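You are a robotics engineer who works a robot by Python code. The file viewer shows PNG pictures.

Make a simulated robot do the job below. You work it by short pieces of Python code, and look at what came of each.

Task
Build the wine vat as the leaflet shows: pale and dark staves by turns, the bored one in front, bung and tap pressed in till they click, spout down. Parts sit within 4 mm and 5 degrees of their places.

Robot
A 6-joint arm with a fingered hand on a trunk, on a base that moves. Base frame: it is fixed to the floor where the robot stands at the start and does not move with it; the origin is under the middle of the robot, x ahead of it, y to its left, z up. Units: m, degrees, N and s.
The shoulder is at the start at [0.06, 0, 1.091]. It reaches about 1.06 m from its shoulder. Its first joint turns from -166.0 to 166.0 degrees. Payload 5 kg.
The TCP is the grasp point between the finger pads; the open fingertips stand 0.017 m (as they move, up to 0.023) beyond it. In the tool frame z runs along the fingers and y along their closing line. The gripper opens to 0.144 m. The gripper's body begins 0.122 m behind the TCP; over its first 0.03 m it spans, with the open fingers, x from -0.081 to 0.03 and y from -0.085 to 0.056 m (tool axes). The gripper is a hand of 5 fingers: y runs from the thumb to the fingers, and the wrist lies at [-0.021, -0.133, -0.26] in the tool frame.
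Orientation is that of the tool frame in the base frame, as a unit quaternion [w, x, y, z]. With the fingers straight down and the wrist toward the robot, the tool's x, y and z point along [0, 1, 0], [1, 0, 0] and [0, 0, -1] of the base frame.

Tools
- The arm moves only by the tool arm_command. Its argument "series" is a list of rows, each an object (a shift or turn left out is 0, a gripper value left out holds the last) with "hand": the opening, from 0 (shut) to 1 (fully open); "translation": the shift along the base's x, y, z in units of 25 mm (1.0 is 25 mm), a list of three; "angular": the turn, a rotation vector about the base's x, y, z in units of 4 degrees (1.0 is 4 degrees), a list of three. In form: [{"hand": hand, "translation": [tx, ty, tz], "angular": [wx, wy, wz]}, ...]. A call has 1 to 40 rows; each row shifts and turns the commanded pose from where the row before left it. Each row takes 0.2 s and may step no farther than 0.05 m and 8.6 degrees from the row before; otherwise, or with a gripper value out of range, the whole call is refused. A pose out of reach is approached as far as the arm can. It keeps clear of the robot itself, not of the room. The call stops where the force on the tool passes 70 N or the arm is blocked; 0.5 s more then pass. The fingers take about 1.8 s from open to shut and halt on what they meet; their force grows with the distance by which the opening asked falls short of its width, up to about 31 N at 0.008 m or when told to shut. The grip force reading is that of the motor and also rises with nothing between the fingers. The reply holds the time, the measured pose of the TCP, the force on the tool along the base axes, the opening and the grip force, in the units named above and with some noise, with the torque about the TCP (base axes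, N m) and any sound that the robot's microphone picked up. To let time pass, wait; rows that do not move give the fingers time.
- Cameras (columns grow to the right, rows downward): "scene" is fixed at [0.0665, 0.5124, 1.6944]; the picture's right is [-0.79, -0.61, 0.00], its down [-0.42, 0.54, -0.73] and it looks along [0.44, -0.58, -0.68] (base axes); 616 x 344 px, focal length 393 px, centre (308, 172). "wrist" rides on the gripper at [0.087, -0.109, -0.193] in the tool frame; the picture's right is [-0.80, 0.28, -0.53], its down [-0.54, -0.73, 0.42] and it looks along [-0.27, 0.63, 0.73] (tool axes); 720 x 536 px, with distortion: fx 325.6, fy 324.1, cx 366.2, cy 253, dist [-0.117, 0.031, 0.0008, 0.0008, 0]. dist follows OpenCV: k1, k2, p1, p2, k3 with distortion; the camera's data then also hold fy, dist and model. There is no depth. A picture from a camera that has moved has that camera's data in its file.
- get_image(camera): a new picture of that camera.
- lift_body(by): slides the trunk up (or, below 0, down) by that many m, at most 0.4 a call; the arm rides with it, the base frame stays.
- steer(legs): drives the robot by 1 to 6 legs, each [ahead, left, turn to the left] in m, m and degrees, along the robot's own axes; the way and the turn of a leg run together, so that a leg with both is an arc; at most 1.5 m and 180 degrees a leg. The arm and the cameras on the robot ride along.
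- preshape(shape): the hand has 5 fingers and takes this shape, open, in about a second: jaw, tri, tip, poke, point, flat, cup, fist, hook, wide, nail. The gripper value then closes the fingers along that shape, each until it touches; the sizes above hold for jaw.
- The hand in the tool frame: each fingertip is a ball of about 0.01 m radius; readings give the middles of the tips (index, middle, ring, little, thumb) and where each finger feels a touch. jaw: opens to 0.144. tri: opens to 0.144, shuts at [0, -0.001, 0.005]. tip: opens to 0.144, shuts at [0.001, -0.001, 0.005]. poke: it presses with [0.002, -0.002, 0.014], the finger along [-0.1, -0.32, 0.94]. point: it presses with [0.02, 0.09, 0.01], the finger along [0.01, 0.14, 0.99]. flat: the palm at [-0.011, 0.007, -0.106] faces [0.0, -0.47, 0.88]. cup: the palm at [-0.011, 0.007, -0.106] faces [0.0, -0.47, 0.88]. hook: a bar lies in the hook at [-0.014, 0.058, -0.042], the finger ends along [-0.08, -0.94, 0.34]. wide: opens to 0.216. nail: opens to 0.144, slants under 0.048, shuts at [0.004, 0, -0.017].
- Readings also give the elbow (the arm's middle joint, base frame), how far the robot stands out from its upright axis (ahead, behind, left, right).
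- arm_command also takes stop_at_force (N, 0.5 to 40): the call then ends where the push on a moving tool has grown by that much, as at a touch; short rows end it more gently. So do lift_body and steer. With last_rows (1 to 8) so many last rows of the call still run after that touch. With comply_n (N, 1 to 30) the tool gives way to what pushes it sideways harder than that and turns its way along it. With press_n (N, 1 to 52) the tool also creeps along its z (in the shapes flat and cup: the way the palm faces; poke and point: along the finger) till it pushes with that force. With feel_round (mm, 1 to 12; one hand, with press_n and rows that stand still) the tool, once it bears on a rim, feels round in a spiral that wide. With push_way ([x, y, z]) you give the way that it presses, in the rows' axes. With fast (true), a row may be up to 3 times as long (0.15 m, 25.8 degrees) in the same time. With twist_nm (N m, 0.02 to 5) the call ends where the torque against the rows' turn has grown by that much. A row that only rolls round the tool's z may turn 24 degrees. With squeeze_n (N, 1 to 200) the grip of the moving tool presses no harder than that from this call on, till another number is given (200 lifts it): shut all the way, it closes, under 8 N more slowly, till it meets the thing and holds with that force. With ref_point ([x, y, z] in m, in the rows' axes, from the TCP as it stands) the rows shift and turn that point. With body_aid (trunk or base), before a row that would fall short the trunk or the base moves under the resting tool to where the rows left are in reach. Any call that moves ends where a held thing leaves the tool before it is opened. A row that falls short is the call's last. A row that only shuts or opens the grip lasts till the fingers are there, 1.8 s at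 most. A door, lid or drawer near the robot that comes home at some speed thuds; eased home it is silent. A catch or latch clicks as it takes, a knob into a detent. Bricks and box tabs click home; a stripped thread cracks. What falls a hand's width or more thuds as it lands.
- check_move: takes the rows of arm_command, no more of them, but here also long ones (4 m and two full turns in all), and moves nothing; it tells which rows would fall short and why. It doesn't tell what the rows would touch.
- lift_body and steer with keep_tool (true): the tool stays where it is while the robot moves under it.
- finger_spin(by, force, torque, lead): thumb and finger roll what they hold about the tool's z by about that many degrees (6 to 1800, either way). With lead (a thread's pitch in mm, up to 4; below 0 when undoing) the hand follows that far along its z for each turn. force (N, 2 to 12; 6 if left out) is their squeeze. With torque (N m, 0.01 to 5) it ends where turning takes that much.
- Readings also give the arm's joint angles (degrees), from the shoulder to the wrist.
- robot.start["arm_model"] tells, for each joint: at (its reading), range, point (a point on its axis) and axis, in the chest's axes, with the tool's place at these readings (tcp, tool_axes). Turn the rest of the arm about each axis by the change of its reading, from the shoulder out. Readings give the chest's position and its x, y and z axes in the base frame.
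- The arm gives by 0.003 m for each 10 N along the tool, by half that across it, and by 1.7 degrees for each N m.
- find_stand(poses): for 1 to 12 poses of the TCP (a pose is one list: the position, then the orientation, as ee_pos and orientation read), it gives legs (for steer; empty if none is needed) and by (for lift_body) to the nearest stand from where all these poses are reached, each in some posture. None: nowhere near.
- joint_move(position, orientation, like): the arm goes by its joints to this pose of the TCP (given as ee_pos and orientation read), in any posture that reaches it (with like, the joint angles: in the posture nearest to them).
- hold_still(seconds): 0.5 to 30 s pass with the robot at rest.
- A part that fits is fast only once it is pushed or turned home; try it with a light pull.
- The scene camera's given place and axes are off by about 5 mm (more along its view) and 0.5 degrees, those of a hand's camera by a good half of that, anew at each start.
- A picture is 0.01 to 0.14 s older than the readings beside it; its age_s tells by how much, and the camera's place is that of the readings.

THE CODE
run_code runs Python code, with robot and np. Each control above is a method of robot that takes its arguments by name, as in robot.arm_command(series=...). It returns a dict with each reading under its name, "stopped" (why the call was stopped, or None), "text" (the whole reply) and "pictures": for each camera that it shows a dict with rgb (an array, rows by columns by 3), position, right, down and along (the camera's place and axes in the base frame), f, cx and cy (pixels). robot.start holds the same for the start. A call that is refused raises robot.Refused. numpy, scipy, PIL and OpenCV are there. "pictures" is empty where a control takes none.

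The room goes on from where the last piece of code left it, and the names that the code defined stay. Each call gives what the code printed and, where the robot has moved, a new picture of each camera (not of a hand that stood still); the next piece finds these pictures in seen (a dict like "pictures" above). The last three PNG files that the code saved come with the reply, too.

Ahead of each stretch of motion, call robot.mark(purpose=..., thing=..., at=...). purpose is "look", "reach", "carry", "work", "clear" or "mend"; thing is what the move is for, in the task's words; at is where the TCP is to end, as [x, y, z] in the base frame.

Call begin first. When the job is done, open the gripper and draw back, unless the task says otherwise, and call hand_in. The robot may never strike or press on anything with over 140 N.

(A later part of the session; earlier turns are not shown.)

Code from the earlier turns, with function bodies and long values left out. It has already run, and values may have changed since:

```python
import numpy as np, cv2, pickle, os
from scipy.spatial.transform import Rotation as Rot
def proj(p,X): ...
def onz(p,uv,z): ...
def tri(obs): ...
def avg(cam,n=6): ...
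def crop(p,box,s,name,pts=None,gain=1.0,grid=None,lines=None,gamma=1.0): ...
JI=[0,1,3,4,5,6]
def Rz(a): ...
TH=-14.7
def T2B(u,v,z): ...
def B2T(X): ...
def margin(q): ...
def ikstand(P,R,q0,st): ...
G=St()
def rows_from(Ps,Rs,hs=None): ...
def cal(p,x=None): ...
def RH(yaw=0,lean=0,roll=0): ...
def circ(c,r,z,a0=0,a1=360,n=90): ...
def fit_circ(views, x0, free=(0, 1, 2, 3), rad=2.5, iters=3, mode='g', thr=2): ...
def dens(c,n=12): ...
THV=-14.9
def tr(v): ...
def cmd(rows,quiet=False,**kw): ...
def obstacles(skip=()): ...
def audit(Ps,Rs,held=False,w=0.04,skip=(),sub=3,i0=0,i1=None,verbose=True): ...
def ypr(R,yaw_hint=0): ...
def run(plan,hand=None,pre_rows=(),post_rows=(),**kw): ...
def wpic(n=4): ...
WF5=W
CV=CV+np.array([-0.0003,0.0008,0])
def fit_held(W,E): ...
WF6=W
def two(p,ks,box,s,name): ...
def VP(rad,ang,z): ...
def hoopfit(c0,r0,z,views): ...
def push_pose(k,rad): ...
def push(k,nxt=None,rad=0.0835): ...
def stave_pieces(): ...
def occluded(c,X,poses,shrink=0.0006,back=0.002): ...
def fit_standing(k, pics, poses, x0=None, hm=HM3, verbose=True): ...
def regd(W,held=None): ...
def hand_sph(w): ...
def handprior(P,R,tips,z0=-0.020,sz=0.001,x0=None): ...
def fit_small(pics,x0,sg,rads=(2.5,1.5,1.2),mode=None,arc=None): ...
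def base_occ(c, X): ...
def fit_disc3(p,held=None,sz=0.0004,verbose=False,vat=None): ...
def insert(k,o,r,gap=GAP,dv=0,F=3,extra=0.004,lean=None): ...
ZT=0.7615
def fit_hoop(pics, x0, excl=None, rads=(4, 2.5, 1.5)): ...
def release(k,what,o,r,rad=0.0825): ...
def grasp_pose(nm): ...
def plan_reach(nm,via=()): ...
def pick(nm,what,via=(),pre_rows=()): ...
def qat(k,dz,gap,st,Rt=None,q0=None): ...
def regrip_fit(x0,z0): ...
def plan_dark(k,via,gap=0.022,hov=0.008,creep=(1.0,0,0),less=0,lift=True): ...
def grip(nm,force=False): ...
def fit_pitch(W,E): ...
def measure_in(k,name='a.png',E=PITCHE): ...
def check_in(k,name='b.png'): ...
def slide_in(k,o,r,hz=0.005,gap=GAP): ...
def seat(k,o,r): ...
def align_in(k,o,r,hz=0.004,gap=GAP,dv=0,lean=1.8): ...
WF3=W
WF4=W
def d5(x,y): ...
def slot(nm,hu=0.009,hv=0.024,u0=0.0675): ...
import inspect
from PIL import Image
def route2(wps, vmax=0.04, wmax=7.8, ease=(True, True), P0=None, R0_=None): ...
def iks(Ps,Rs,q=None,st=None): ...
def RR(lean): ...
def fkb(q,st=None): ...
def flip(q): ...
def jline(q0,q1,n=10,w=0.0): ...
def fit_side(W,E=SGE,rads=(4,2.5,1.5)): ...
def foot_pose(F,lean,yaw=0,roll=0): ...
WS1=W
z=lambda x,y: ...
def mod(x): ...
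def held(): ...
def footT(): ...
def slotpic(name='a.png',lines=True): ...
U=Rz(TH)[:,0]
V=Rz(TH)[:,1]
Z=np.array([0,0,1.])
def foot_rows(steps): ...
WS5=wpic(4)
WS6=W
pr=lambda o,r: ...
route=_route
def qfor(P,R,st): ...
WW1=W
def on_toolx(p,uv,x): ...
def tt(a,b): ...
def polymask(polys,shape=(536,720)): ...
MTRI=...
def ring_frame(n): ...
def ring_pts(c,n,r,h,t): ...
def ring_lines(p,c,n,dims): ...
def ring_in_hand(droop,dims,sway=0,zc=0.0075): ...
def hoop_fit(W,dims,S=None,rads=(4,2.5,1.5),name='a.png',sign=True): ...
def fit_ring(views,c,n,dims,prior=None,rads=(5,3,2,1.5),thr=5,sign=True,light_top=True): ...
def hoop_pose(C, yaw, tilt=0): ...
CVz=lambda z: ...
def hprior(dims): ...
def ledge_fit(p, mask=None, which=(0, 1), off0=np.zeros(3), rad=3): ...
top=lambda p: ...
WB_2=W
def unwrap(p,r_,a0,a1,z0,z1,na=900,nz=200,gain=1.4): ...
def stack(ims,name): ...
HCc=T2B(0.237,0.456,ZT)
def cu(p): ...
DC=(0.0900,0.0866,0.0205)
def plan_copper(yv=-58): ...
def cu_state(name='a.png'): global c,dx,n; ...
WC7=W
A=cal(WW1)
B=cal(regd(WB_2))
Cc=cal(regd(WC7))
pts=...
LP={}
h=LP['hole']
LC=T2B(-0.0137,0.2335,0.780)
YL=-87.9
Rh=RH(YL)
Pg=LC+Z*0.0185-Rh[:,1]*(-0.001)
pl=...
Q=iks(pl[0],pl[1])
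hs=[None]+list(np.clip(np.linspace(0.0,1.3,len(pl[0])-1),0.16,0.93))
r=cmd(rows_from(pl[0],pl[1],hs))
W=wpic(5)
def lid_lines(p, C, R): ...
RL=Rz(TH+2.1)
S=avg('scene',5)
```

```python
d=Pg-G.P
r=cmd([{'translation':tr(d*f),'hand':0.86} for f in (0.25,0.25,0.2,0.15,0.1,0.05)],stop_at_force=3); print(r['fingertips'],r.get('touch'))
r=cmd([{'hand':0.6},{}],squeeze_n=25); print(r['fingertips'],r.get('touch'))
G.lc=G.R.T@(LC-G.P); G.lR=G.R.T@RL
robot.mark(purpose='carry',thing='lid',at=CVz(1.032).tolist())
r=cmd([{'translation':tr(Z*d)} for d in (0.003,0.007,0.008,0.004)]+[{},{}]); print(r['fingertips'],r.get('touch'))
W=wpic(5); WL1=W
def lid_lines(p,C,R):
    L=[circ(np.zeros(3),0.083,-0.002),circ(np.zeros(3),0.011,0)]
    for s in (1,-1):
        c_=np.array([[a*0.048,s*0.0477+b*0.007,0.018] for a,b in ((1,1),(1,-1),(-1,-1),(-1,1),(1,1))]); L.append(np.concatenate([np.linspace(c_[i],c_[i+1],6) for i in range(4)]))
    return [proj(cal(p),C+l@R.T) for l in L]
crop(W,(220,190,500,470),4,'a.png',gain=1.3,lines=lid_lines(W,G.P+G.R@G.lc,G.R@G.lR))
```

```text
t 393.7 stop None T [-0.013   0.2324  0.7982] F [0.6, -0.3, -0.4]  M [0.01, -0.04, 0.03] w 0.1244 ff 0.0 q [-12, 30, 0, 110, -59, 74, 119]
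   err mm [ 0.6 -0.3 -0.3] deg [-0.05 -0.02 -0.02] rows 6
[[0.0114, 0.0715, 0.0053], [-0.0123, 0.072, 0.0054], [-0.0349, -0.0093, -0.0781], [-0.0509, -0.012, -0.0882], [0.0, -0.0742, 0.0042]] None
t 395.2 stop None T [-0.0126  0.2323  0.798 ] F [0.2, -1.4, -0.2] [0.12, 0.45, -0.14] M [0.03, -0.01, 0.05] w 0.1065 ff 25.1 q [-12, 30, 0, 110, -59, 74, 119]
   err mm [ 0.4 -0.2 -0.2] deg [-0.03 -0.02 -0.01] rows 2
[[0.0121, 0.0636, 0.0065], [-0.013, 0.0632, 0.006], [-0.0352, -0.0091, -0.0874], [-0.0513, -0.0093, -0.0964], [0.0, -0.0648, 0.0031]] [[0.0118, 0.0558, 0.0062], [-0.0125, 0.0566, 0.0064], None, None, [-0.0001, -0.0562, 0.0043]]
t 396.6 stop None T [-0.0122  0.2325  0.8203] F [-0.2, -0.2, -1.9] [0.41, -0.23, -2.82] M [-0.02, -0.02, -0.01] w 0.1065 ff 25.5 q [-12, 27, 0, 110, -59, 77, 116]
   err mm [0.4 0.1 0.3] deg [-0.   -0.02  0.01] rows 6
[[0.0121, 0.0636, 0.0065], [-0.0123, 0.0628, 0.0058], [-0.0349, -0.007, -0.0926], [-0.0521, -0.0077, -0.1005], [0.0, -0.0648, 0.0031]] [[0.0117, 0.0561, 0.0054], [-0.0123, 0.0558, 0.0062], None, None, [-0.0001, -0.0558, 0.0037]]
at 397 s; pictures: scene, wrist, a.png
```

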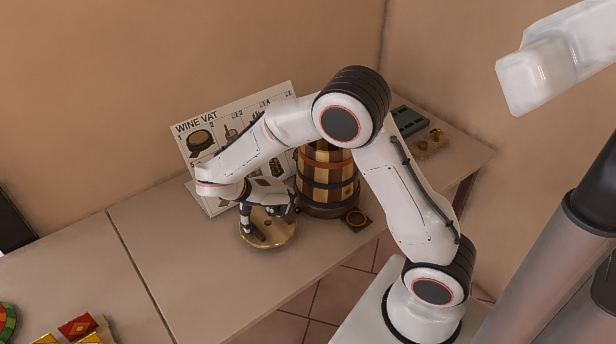

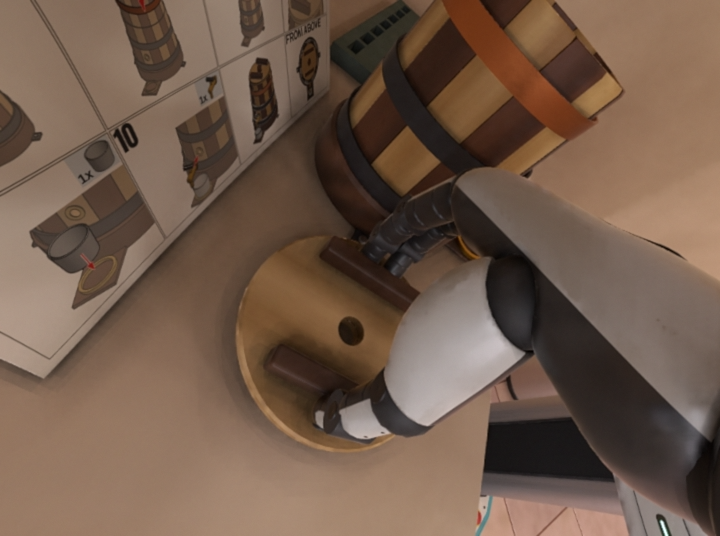

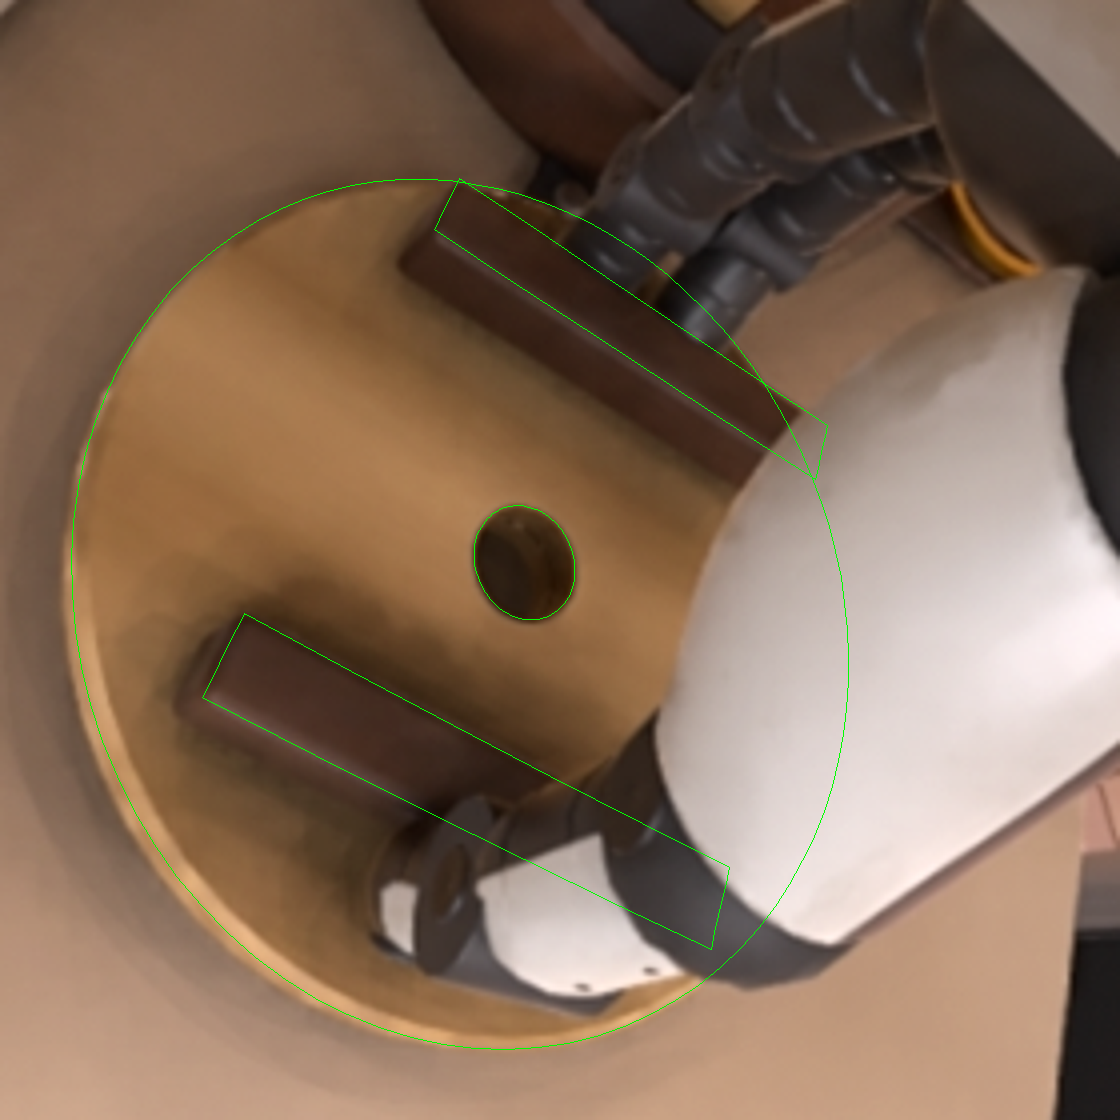

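```python
def lid_pose(C,yaw=THV+90):
    R=Rz(yaw)@G.lR.T; return C-R@G.lc,R
P1,R1=lid_pose(CVz(1.033)); print(ypr(R1),B2T(P1))
pl=route([(T2B(-0.012,0.233,0.92),-78,0,0),(T2B(-0.008,0.205,1.045),-55,0,0),(T2B(-0.003,0.08,1.075),-20,0,0),(P1+Z*0.008,)+tuple(ypr(R1)),(P1,)+tuple(ypr(R1))],vmax=0.035,wmax=6.5)
Q=iks(pl[0],pl[1]); print(Q[::3].round(),len(pl[0]))
tree,lab=obstacles(('lid',)); cl=[]
for P,R in zip(pl[0],pl[1]):
    C=P+R@G.lc; X=np.r_[circ(C,0.083,C[2]-0.01),circ(C,0.074,C[2]-0.019)]; cl.append(round(tree.query(X)[0].min()*1e3))
print(cl); assert min(cl)>=8
r=run(pl); assert not r['stopped']; print(r['fingertips'],r.get('touch'))
W=wpic(5); WL2=W; Wr=regd(W); dx=W['position']-Wr['position']
L=lid_lines(W,G.P+G.R@G.lc,G.R@G.lR)+[proj(cal(Wr),circ(CV,0.09,z_)) for z_ in (0.955,0.9755)]
crop(W,(170,190,500,480),3.6,'a.png',gain=1.3,lines=L)
S=avg('scene',5); SL2=S; crop(S,(280,85,380,225),8,'b.png',gain=1.3)
```

```text
[-0.2619 -0.0438  0.1019] [-0.0006  0.0011  1.051 ]
[[-12.  27.   0. 111. -59.  76. 116.   0.]
 [-12.  18.   0. 112. -61.  81. 106.   0.]
 [-11.   5.   0. 113. -64.  83.  86.   0.]
 [ -5.  -6.   0. 116. -60.  72.  66.   0.]
 [ 11. -14.   0. 121. -42.  52.  36.   0.]
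 [ 30. -13.   0. 120.  -7.  42. -18.   0.]
 [ 39.  -8.   0. 118.  13.  44. -51.   0.]] 19
[55, 54, 51, 57, 61, 60, 56, 51, 42, 33, 24, 26, 30, 33, 33, 31, 27, 20, 9]
t 400.6 stop None T [0.0009 0.0004 0.0178] F [-0.7, -0.5, -2.6]  M [-0.05, 0.0, 0.0] w 0.1064 ff 25.3 q [39, -8, 0, 118, 13, 44, -50]
   err mm [-0.5 -0.6 -0.2] deg [ 0.   -0.01 -0.16] rows 18
[[0.0121, 0.0636, 0.0065], [-0.0123, 0.0628, 0.0058], [-0.0349, -0.007, -0.0926], [-0.0521, -0.0077, -0.1005], [0.0, -0.0648, 0.0031]] [[0.0115, 0.055, 0.006], [-0.0124, 0.0555, 0.0064], None, None, [-0.0001, -0.0571, 0.0033]]
reg [ 0.3 -0.1 -0. ] 0.17 46
at 401 s; pictures: scene, wrist, a.png, b.png
```

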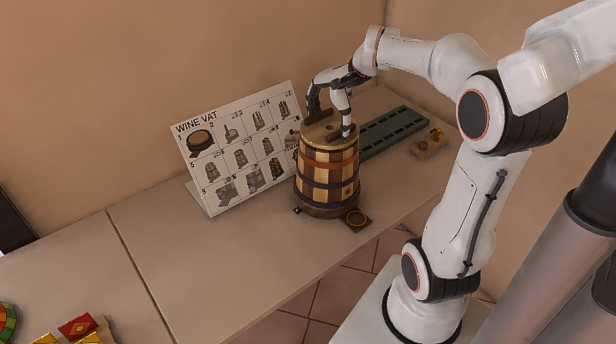

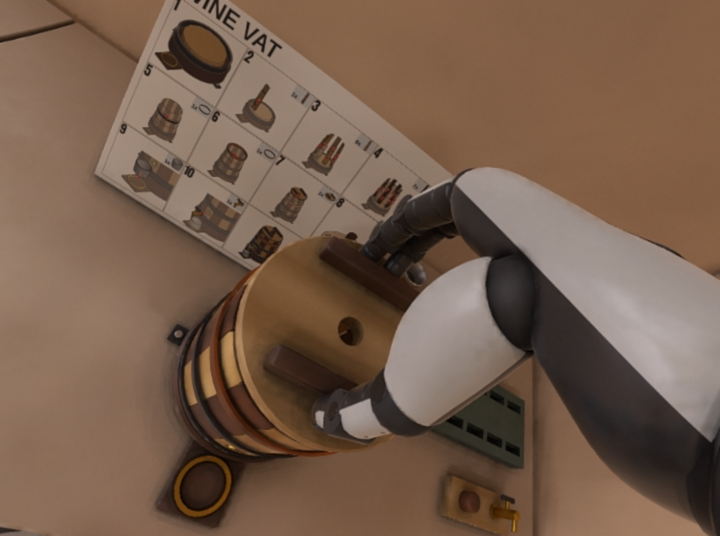

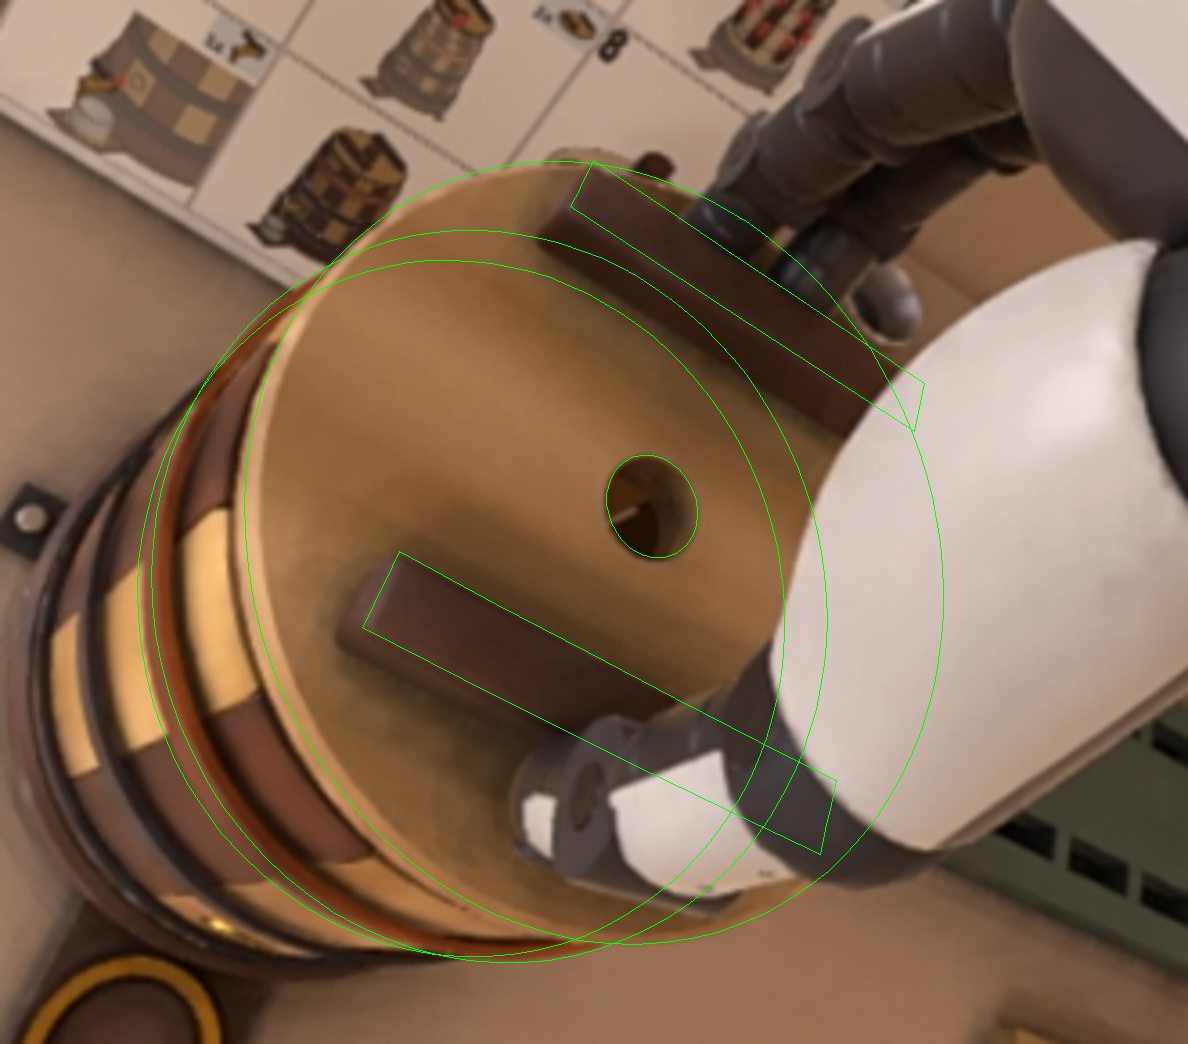

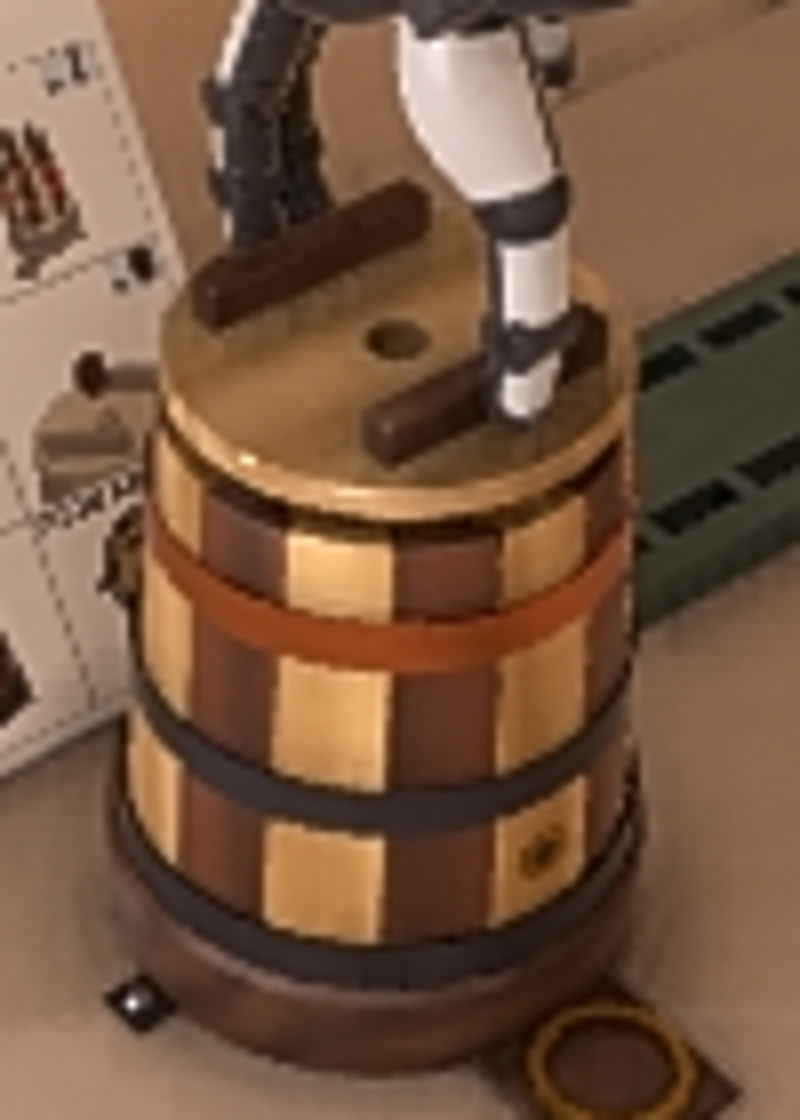

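```python
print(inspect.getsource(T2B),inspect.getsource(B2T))
C=HCc-Rz(TH)@np.array([0.237,0.456,ZT]); print(C,B2T(G.P),B2T(CVz(0)))
Wr=regd(W); dx=W['position']-Wr['position']
# lid hole in this picture
lc=G.P+G.R@G.lc
x=fit_circ([(W,0,360,1)],np.r_[lc,0.011],free=(0,1,3),rad=2.5); print('hole - vat axis',(Rz(-TH)@(x[:3]-dx-CVz(x[2]))*1e3).round(1))
# copper hoop as a check of the vat's top
cc,nn_,rms,m=fit_ring([(cu(W),polymask([[(246,230),(720,150),(720,536),(330,536),(330,452),(290,442),(258,410),(236,360),(234,300)]]),1)],CVz(0.955),Z,DC,prior=lambda c,n:np.r_[(c[2]-0.955)/0.0005,n[:2]/0.003],rads=(3,2,1.5),light_top=False,thr=6); print('copper',B2T(cc),rms,m)
```

```text
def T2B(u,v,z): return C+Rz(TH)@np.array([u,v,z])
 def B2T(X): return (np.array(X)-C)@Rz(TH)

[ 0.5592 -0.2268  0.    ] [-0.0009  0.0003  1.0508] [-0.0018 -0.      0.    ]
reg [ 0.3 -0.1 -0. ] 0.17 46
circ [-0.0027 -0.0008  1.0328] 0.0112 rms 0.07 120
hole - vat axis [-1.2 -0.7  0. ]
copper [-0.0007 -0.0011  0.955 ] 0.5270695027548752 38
at 401 s; pictures: none, as the robot has not moved
```

```python
z0=G.P[2]
rows=[{'translation':tr(U*0.0015+V*0.0003-Z*0.003)}]+[{'translation':tr(-Z*0.004)} for _ in range(3)]+[{'translation':tr(-Z*0.0025)} for _ in range(4)]
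r=cmd(rows,stop_at_force=5); print('down',G.P[2]-z0,'lid top',(G.P+G.R@G.lc)[2])
W=wpic(5); WL3=W; Wr=regd(W); dx=W['position']-Wr['position']
crop(W,(170,190,500,480),3.6,'a.png',gain=1.3,lines=lid_lines(W,G.P+G.R@G.lc,G.R@G.lR))
S=avg('scene',5); crop(S,(280,85,380,225),8,'b.png',gain=1.3)
```

```text
t 402.4 stop stopped in row 7: the force on the tool changed by as much as was asked; the commanded pose now lies on the row's line, as far along as the tool got T [0.0016 0.0004 1.0352] F [-0.1, -0.1, -0.7]  M [0.02, -0.08, 0.01] w 0.1064 ff 25.3 q [39, -7, 0, 120, 15, 41, -52]
    {'stopped in row 7': "the force on the tool changed by as much as was asked; the commanded pose now lies on the row's line, as far along as the tool got"}
   err mm [ 0.9 -0.5  9.4] deg [-0.04 -0.05  0.3 ] rows 8
down -0.015640515656839993 lid top 1.0171981407170505
reg [ 0.7 -0.6 -0.1] 0.14 46
at 402 s; pictures: scene, wrist, a.png, b.png
```

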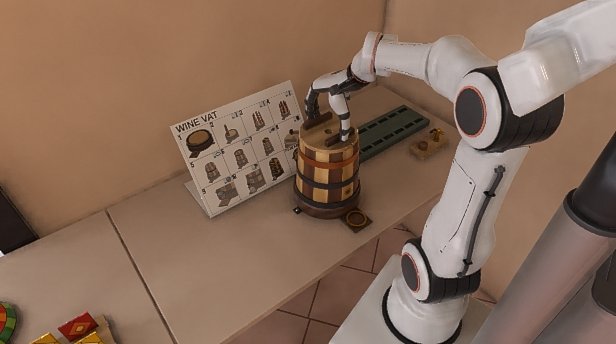

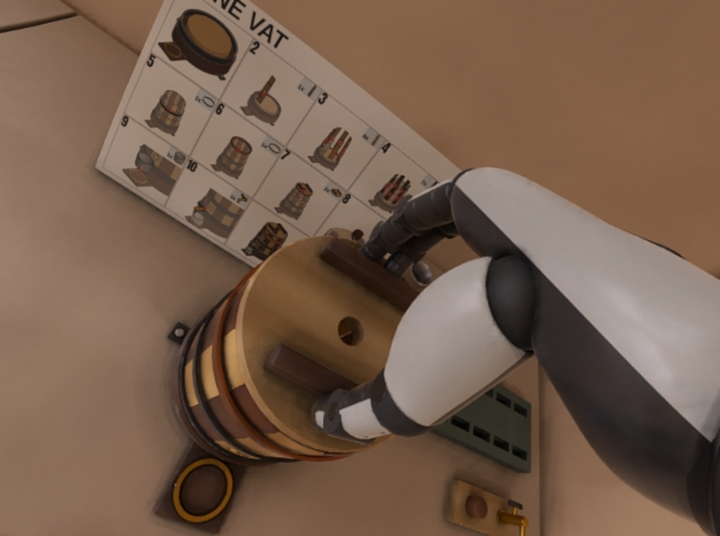

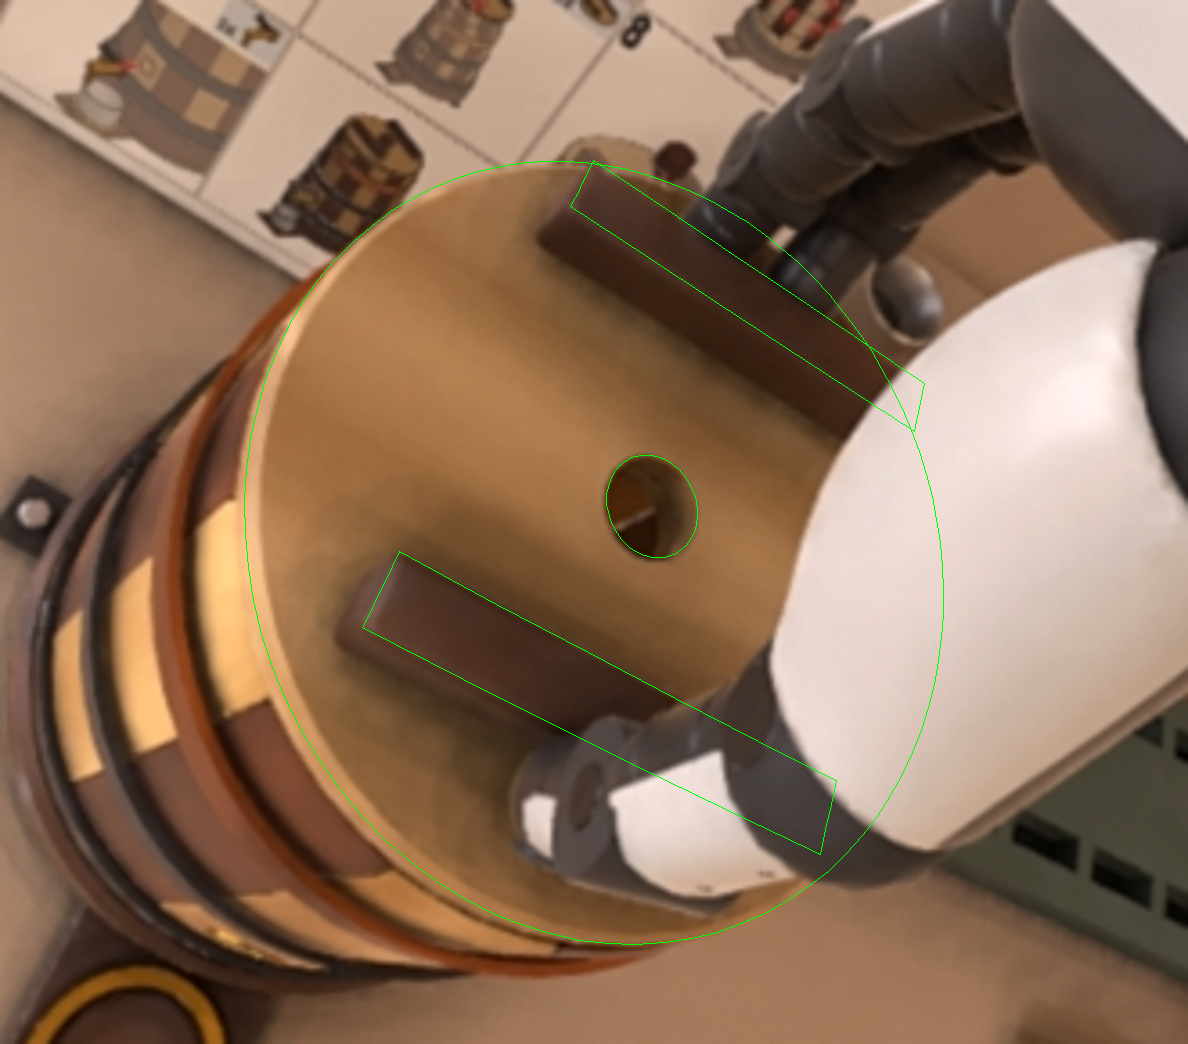

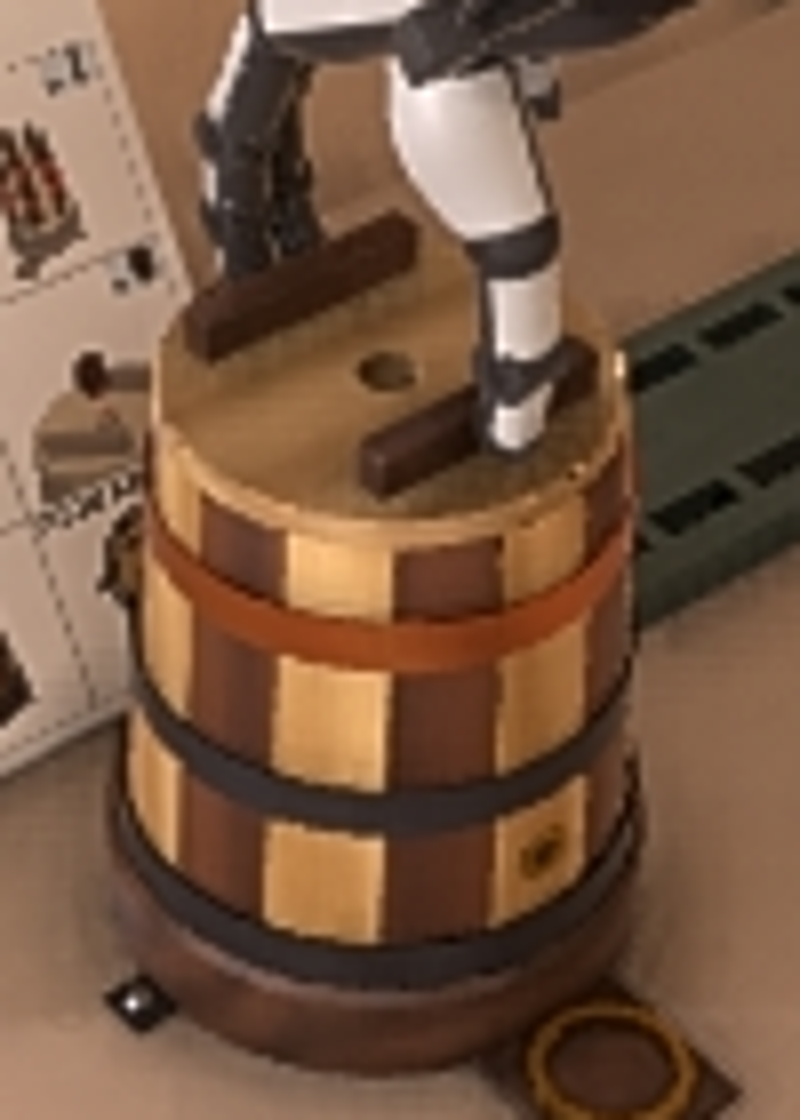

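```python
def around(p,X,half,s,name,gain=1.5):
    uv=proj(cal(p),np.atleast_2d(X))[0]; H,Wd=p['rgb'].shape[:2]
    x0=int(np.clip(uv[0]-half[0],0,Wd-2*half[0])); y0=int(np.clip(uv[1]-half[1],0,H-2*half[1]))
    crop(p,(x0,y0,x0+2*half[0],y0+2*half[1]),s,name,gain=gain,gamma=0.75,grid=10); return uv,np.linalg.norm(np.array(p['position'])-X)
Xh=T2B(-0.04,-0.49,0.80)
cands={k:v for k,v in globals().items() if isinstance(v,dict) and 'rgb' in v and 'dist' in v}
cands['Whov-6']=G.Whov[-6]
for k,p in cands.items():
    d=np.array(Xh)-p['position']
    if d@p['along']>0.3*np.linalg.norm(d):
        uv=proj(cal(p),Xh[None])[0]
        if 10<uv[0]<710 and 10<uv[1]<526 and MTRI[int(uv[1]),int(uv[0])]==0: print(k,uv.round(),round(np.linalg.norm(d),2),B2T(p['position']).round(2))
```

```text
Wa [552. 454.] 0.88 [-0.25  0.24  1.24]
W1 [480. 463.] 0.68 [-0.17  0.01  1.24]
W2 [363. 510.] 0.5 [ 0.01 -0.22  1.22]
W3 [396. 519.] 0.45 [-0.   -0.21  1.15]
W4 [396. 519.] 0.45 [-0.   -0.21  1.15]
W5 [375. 512.] 0.48 [ 0.   -0.21  1.19]
W6 [516. 450.] 0.74 [-0.16  0.08  1.24]
W7 [528. 458.] 0.72 [-0.16  0.08  1.22]
W8 [544. 458.] 0.7 [-0.17  0.08  1.19]
W [513. 512.] 0.72 [-0.11  0.09  1.23]
W9 [522. 459.] 0.73 [-0.16  0.08  1.23]
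W9c [521. 459.] 0.73 [-0.16  0.08  1.23]
WF5 [256. 477.] 0.37 [-0.   -0.38  1.15]
WF6 [202. 455.] 0.35 [-0.   -0.44  1.15]
Wq [398. 168.] 0.81 [-0.01  0.19  1.23]
Wring [398. 168.] 0.81 [-0.01  0.19  1.23]
WF3 [354. 513.] 0.41 [-0.01 -0.27  1.15]
WF4 [310. 495.] 0.39 [-0.01 -0.32  1.15]
Wr [514. 511.] 0.72 [-0.11  0.09  1.23]
WL0 [465.  67.] 0.87 [0.07 0.34 1.02]
WL1 [468.  64.] 0.87 [0.07 0.34 1.01]
WL2 [506. 507.] 0.73 [-0.11  0.09  1.24]
WL3 [513. 512.] 0.72 [-0.11  0.09  1.23]
Whov-6 [133.  47.] 0.68 [ 0.19 -0.    1.22]
at 402 s; pictures: none, as the robot has not moved
```

```python
print(around(WF6,Xh,(75,60),8,'a.png')); print(around(WF4,Xh,(70,50),8,'b.png')); print(around(WL3,Xh,(60,35),10,'c.png'))
```

```text
(array([202.4961, 454.6907]), np.float64(0.3548610640757849))
(array([310.0767, 495.4232]), np.float64(0.38759352957276677))
(array([513.4548, 512.0026]), np.float64(0.721862316802858))
at 402 s; pictures: a.png, b.png, c.png
```

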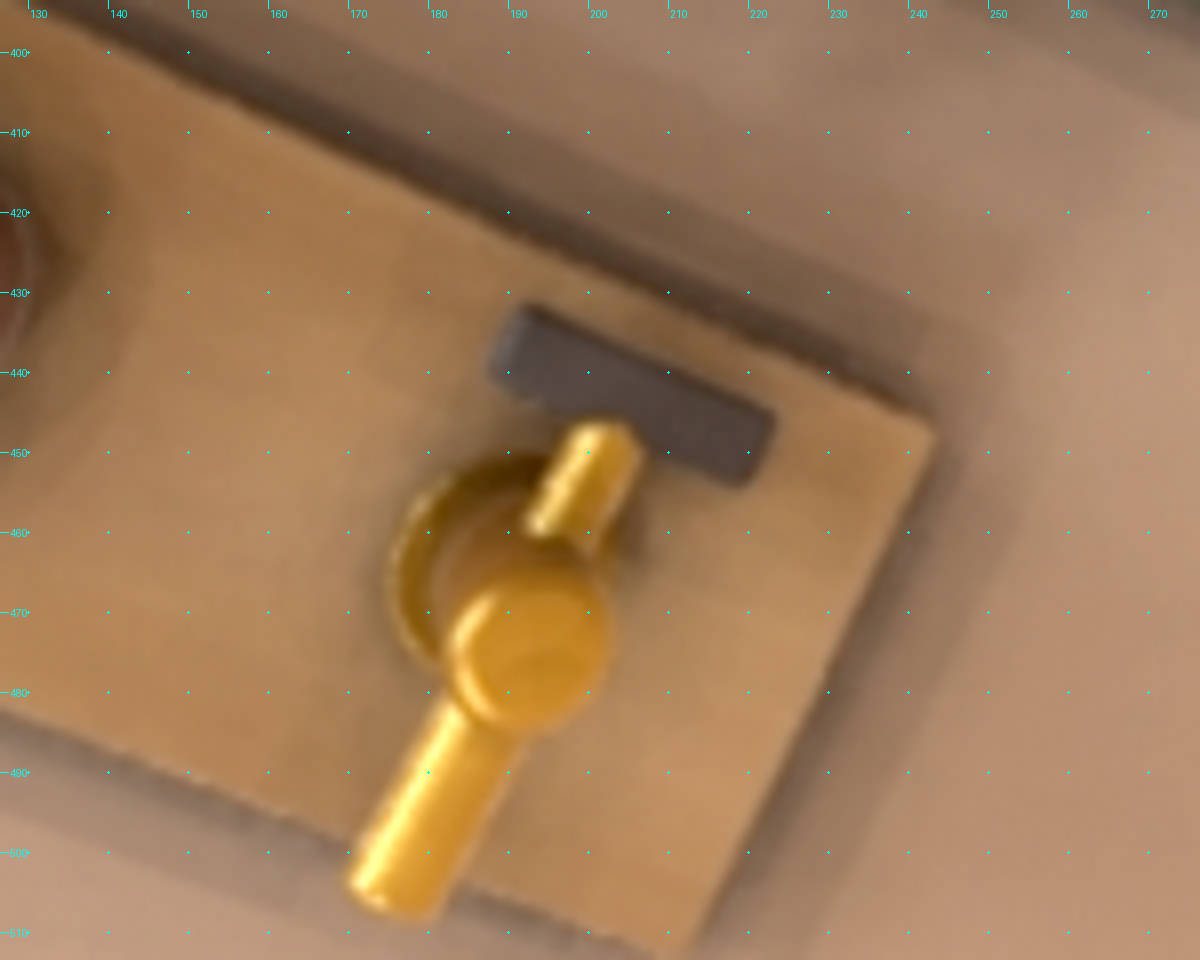

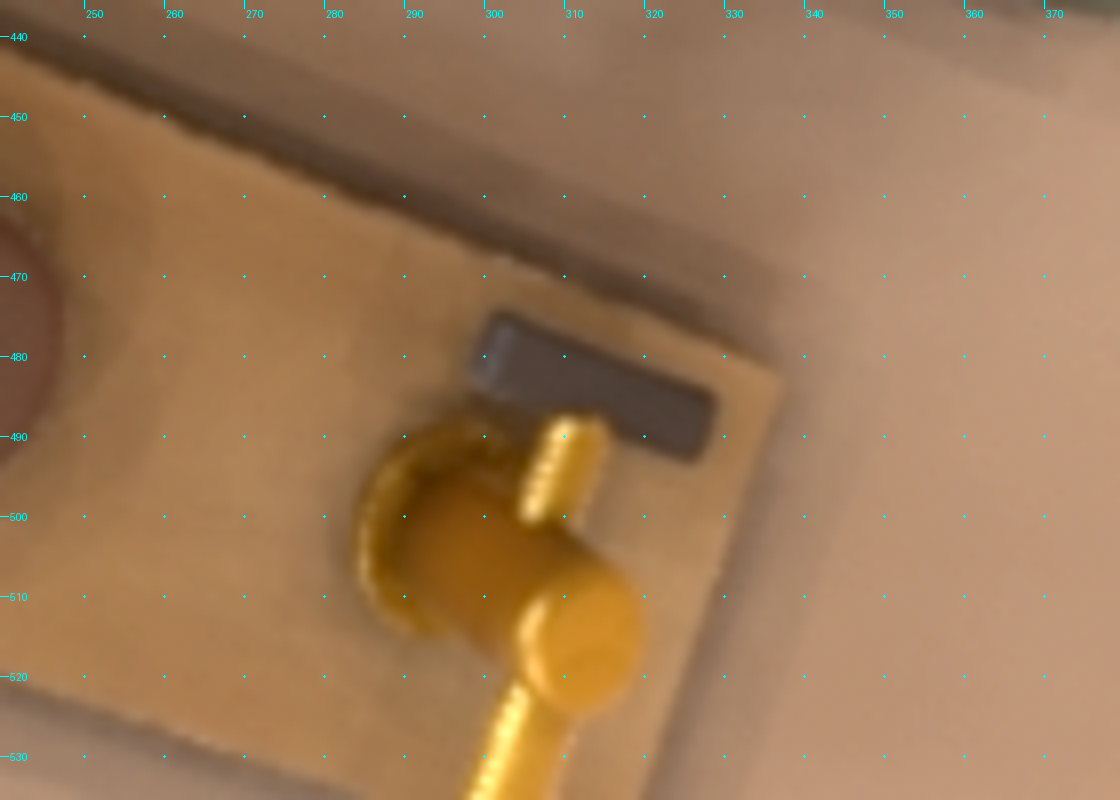

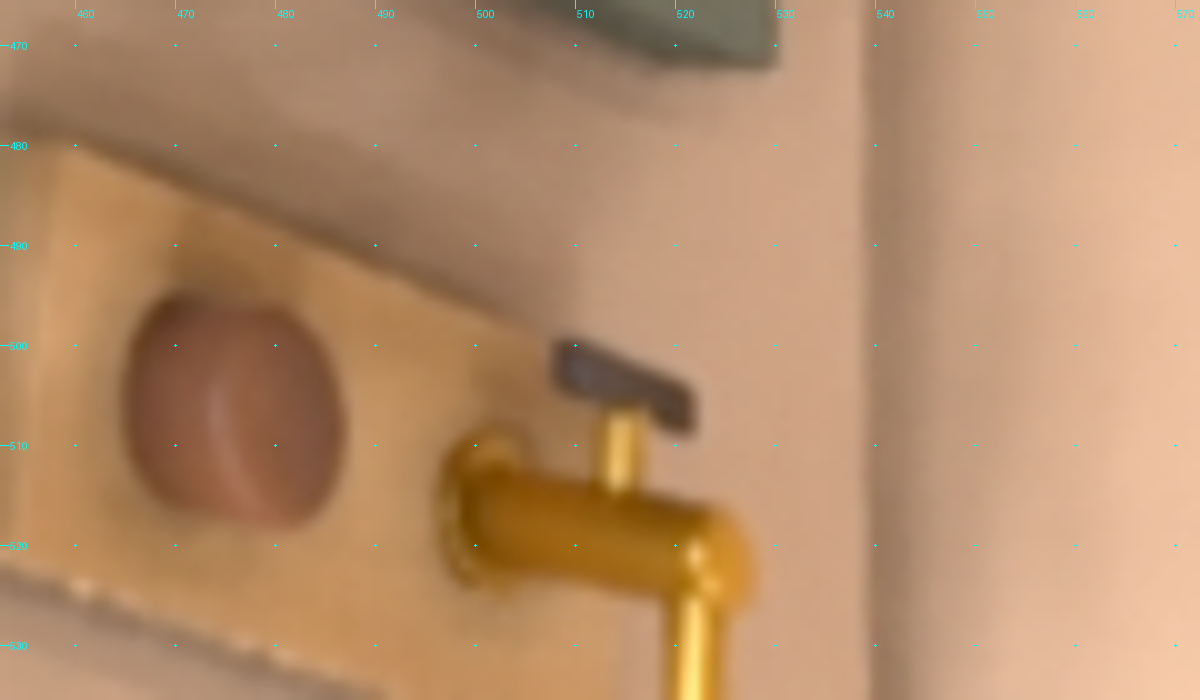

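```python
def T3(*obs):
    X,e=tri([(cal(p),np.array(uv,float)) for p,uv in obs]); print(B2T(X).round(4),[x.tolist() for x in e]); return X
WL3r=regd(WL3)
Xtop=T3((WF6,(192.7,475)),(WF4,(312.3,515.3)),(WL3r,(524.7,521.5)))
Xfl=T3((WF6,(191,465.5)),(WF4,(297,501.5)),(WL3r,(501,516)))
Xt=T3((WF6,(205.5,443)),(WF4,(314,483.5)),(WL3r,(515,504)))
print('spout end',B2T(onz(cal(WF6),np.array([175.5,506]),Xtop[2]-0.007)),'T ends',[B2T(onz(cal(WF6),np.array(a),Xt[2])).round(4) for a in ((190,436),(221.5,450))])
Xb=T2B(-0.045,-0.41,0.80)
print(around(WF5,Xb,(60,50),8,'a.png')); print(around(WF3,Xb,(60,50),8,'b.png'))
Xc=T2B(0.275,-0.22,0.78)
ims=[]
for p in (WS6,WS5,WS1,WB_2):
    print(around(p,Xc,(35,35),7,'t.png',gain=1.3)); ims.append(Image.open('t.png').copy())
M=Image.new('RGB',(980,980))
for i,a in enumerate(ims): M.paste(a,(490*(i%2),490*(i//2)))
M.save('c.png'); import os; os.remove('t.png')
```

```text
reg [ 0.7 -0.6 -0.1] 0.14 46
[-0.0523 -0.4871  0.8241] [[0.8, -1.3], [-0.6, 0.4], [0.2, 0.5]]
[-0.0519 -0.4889  0.7766] [[1.3, -2.3], [-0.8, 0.2], [0.4, 1.2]]
[-0.0293 -0.4868  0.8049] [[0.7, -1.1], [-0.5, 0.5], [0.1, 0.3]]
spout end [-0.0778 -0.4876  0.8171] T ends [array([-0.0302, -0.4718,  0.8049]), array([-0.0304, -0.5024,  0.8049])]
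(array([171.9426, 448.6217]), np.float64(0.35315139505156884))
(array([284.5889, 493.8454]), np.float64(0.3789156292539816))
(array([314.5484, 241.3675]), np.float64(0.5220273130300787))
(array([136.1567, 290.8002]), np.float64(0.5385873856933703))
(array([221.4679, 326.5819]), np.float64(0.4347964794765609))
(array([440.5303, 418.5777]), np.float64(0.6616367968913908))
at 402 s; pictures: a.png, b.png, c.png
```

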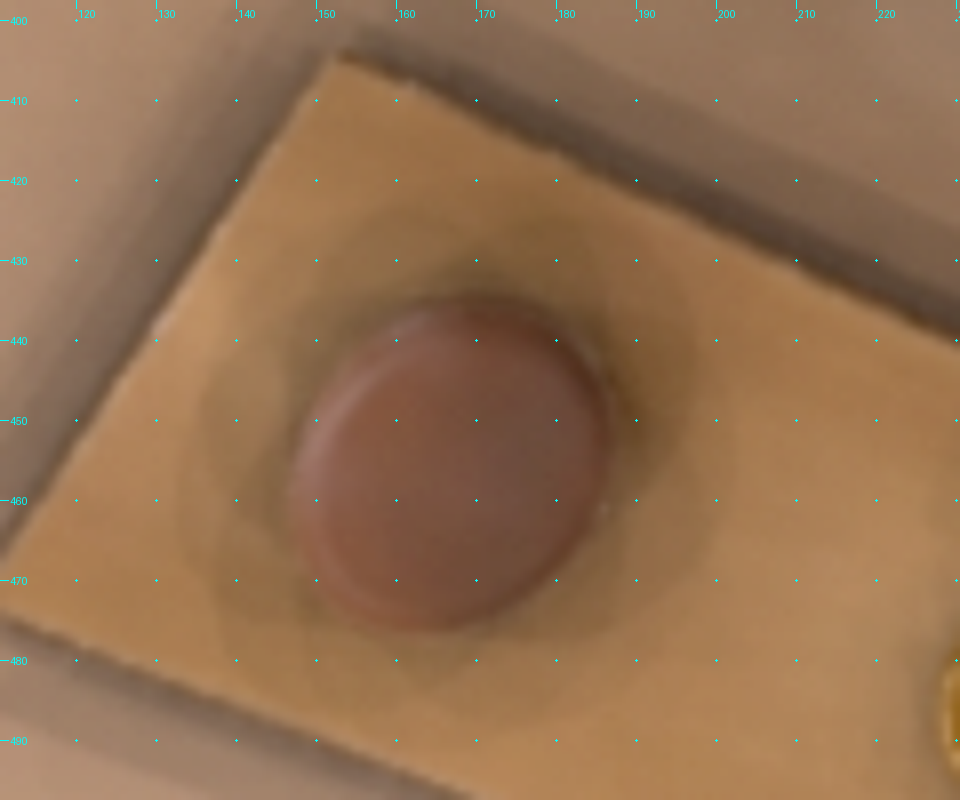

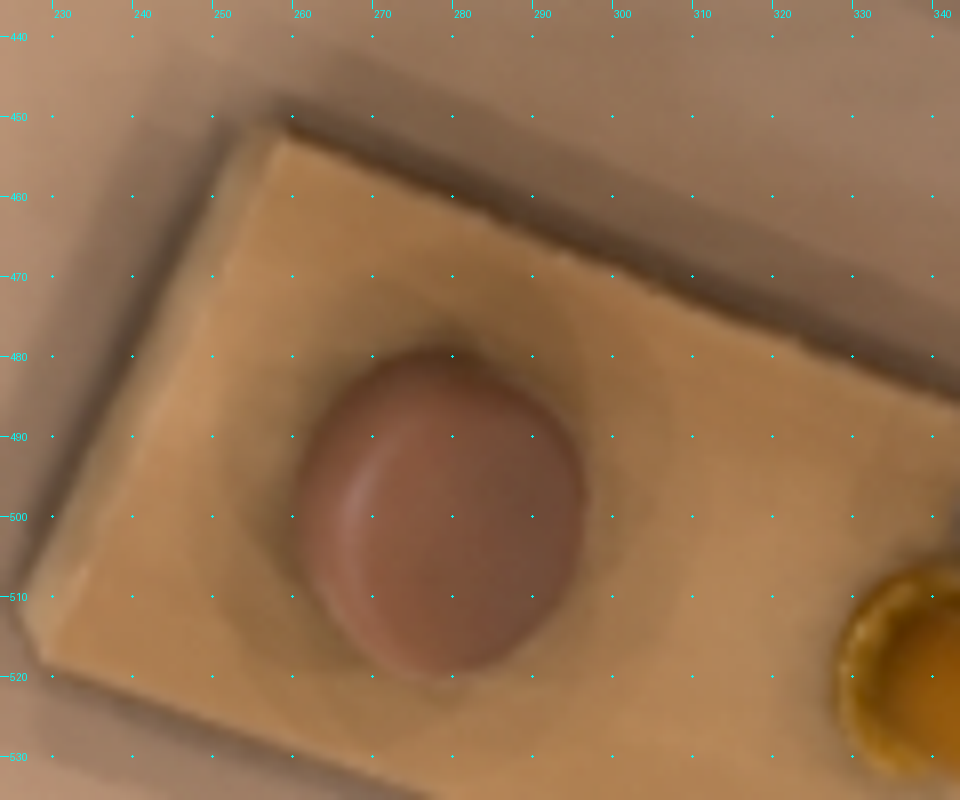

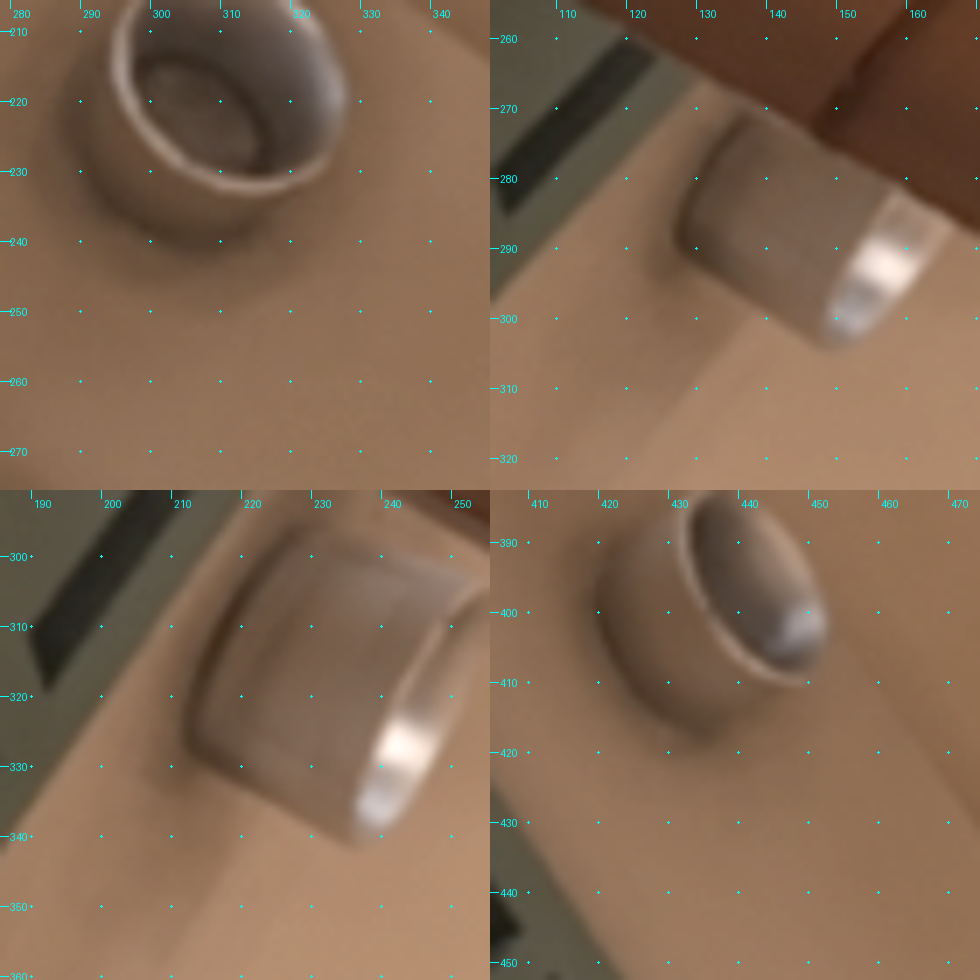

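```python
Xb=T3((WF5,(165.8,457)),(WF3,(280.7,501.5)),(WL3r,(480.5,507.5)))
Xc=T3((WS6,(311,217)),(regd(WB_2),(442.3,395.5)),(WS1,(245.7,322.3)))
ims=[]
for p,X,rr,zs in ((WF5,Xb,0.0165,(0,-0.02)),(WL3r,Xb,0.0165,(0,-0.02)),(WS6,Xc,0.025,(0,ZT-Xc[2])),(WS1,Xc,0.025,(0,ZT-Xc[2]))):
    uv=proj(cal(p),X[None])[0].astype(int); x0,y0=int(uv[0])-38,min(int(uv[1])-32,536-70)
    crop(p,(x0,y0,x0+70,y0+70),7,'t.png',gain=1.4,gamma=0.75,lines=[proj(cal(p),circ(X,rr,X[2]+dz)) for dz in zs]); ims.append(Image.open('t.png').copy())
M=Image.new('RGB',(980,980))
for i,a in enumerate(ims): M.paste(a,(490*(i%2),490*(i//2)))
M.save('c.png'); os.remove('t.png')
def qall(P,R,st):
    d=P-np.array([st[0],st[1],0]); out=[]
    for q4 in (20,-20,80,-80,140,-140):
      for q5 in (60,-60):
        for q6 in (-120,0,120):
            q,e=ikstand(P,R,np.array([-np.degrees(np.arctan2(d[1],d[0])),20,0,115,q4,q5,q6]),st)
            q[6]=(q[6]+180)%360-180; q[4]=(q[4]+180)%360-180
            if e<1e-3 and margin(q)>0 and not any(np.abs(q-o).max()<2 for o in out): out.append(q)
    return out
def RT(xs,ys,tilt=0):
    # hand across the tap: tool z along the shank (down), tool y = ys*V ; tilt about V
    R=np.c_[np.cross(ys*V,-Z),ys*V,-Z]; return Rot.from_rotvec(V*np.radians(tilt)).as_matrix()@R
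for st in ((0.0,-0.2,0,-0.03),(-0.06,-0.2,0,-0.03),(-0.1,-0.25,0,-0.03)):
    print(st,B2T(np.array([st[0],st[1],0]))[:2].round(3))
    for ys in (1,-1):
        print(' ys',ys,'pick',[q[JI].round().astype(int).tolist() for q in qall(T2B(-0.052,-0.487,0.81),RT(0,ys),st)])
        print('       put ',[q[JI].round().astype(int).tolist() for q in qall(T2B(-0.13,0,0.85),RT(0,ys,-90),st)])
```

```text
[-0.0523 -0.4094  0.7983] [[0.5, -0.3], [-0.5, -0.1], [0.2, 0.2]]
reg [ 0.6  0.9 -0.2] 0.27 54
[ 0.2982 -0.1929  0.7975] [[-0.4, -0.4], [0.4, 0.4], [-0.1, -0.3]]
(0.0, -0.2, 0, -0.03) [-0.548 -0.116]
 ys 1 pick [[63, 55, 63, -120, -111, 72]]
       put  []
 ys -1 pick [[46, 27, 113, -73, 41, 99], [46, 27, 113, 129, -41, -60]]
       put  [[-52, 54, 139, -110, 105, -110], [-52, 54, 139, 137, -105, 136]]
(-0.06, -0.2, 0, -0.03) [-0.606 -0.131]
 ys 1 pick [[59, 62, 51, -116, -116, 80]]
       put  []
 ys -1 pick [[41, 32, 105, -69, 47, 95], [41, 32, 105, 136, -47, -61]]
       put  [[-43, 53, 134, -120, 109, -118], [-43, 53, 134, 129, -109, 132]]
(-0.1, -0.25, 0, -0.03) [-0.632 -0.19 ]
 ys 1 pick [[54, 57, 59, -7, 108, -171], [54, 57, 59, -118, -108, 78]]
       put  []
 ys -1 pick [[35, 32, 104, -68, 51, 97], [35, 32, 104, 139, -51, -56]]
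       put  [[-44, 54, 125, -119, 110, -127], [-44, 54, 125, 132, -110, 124]]
at 402 s; pictures: c.png
```

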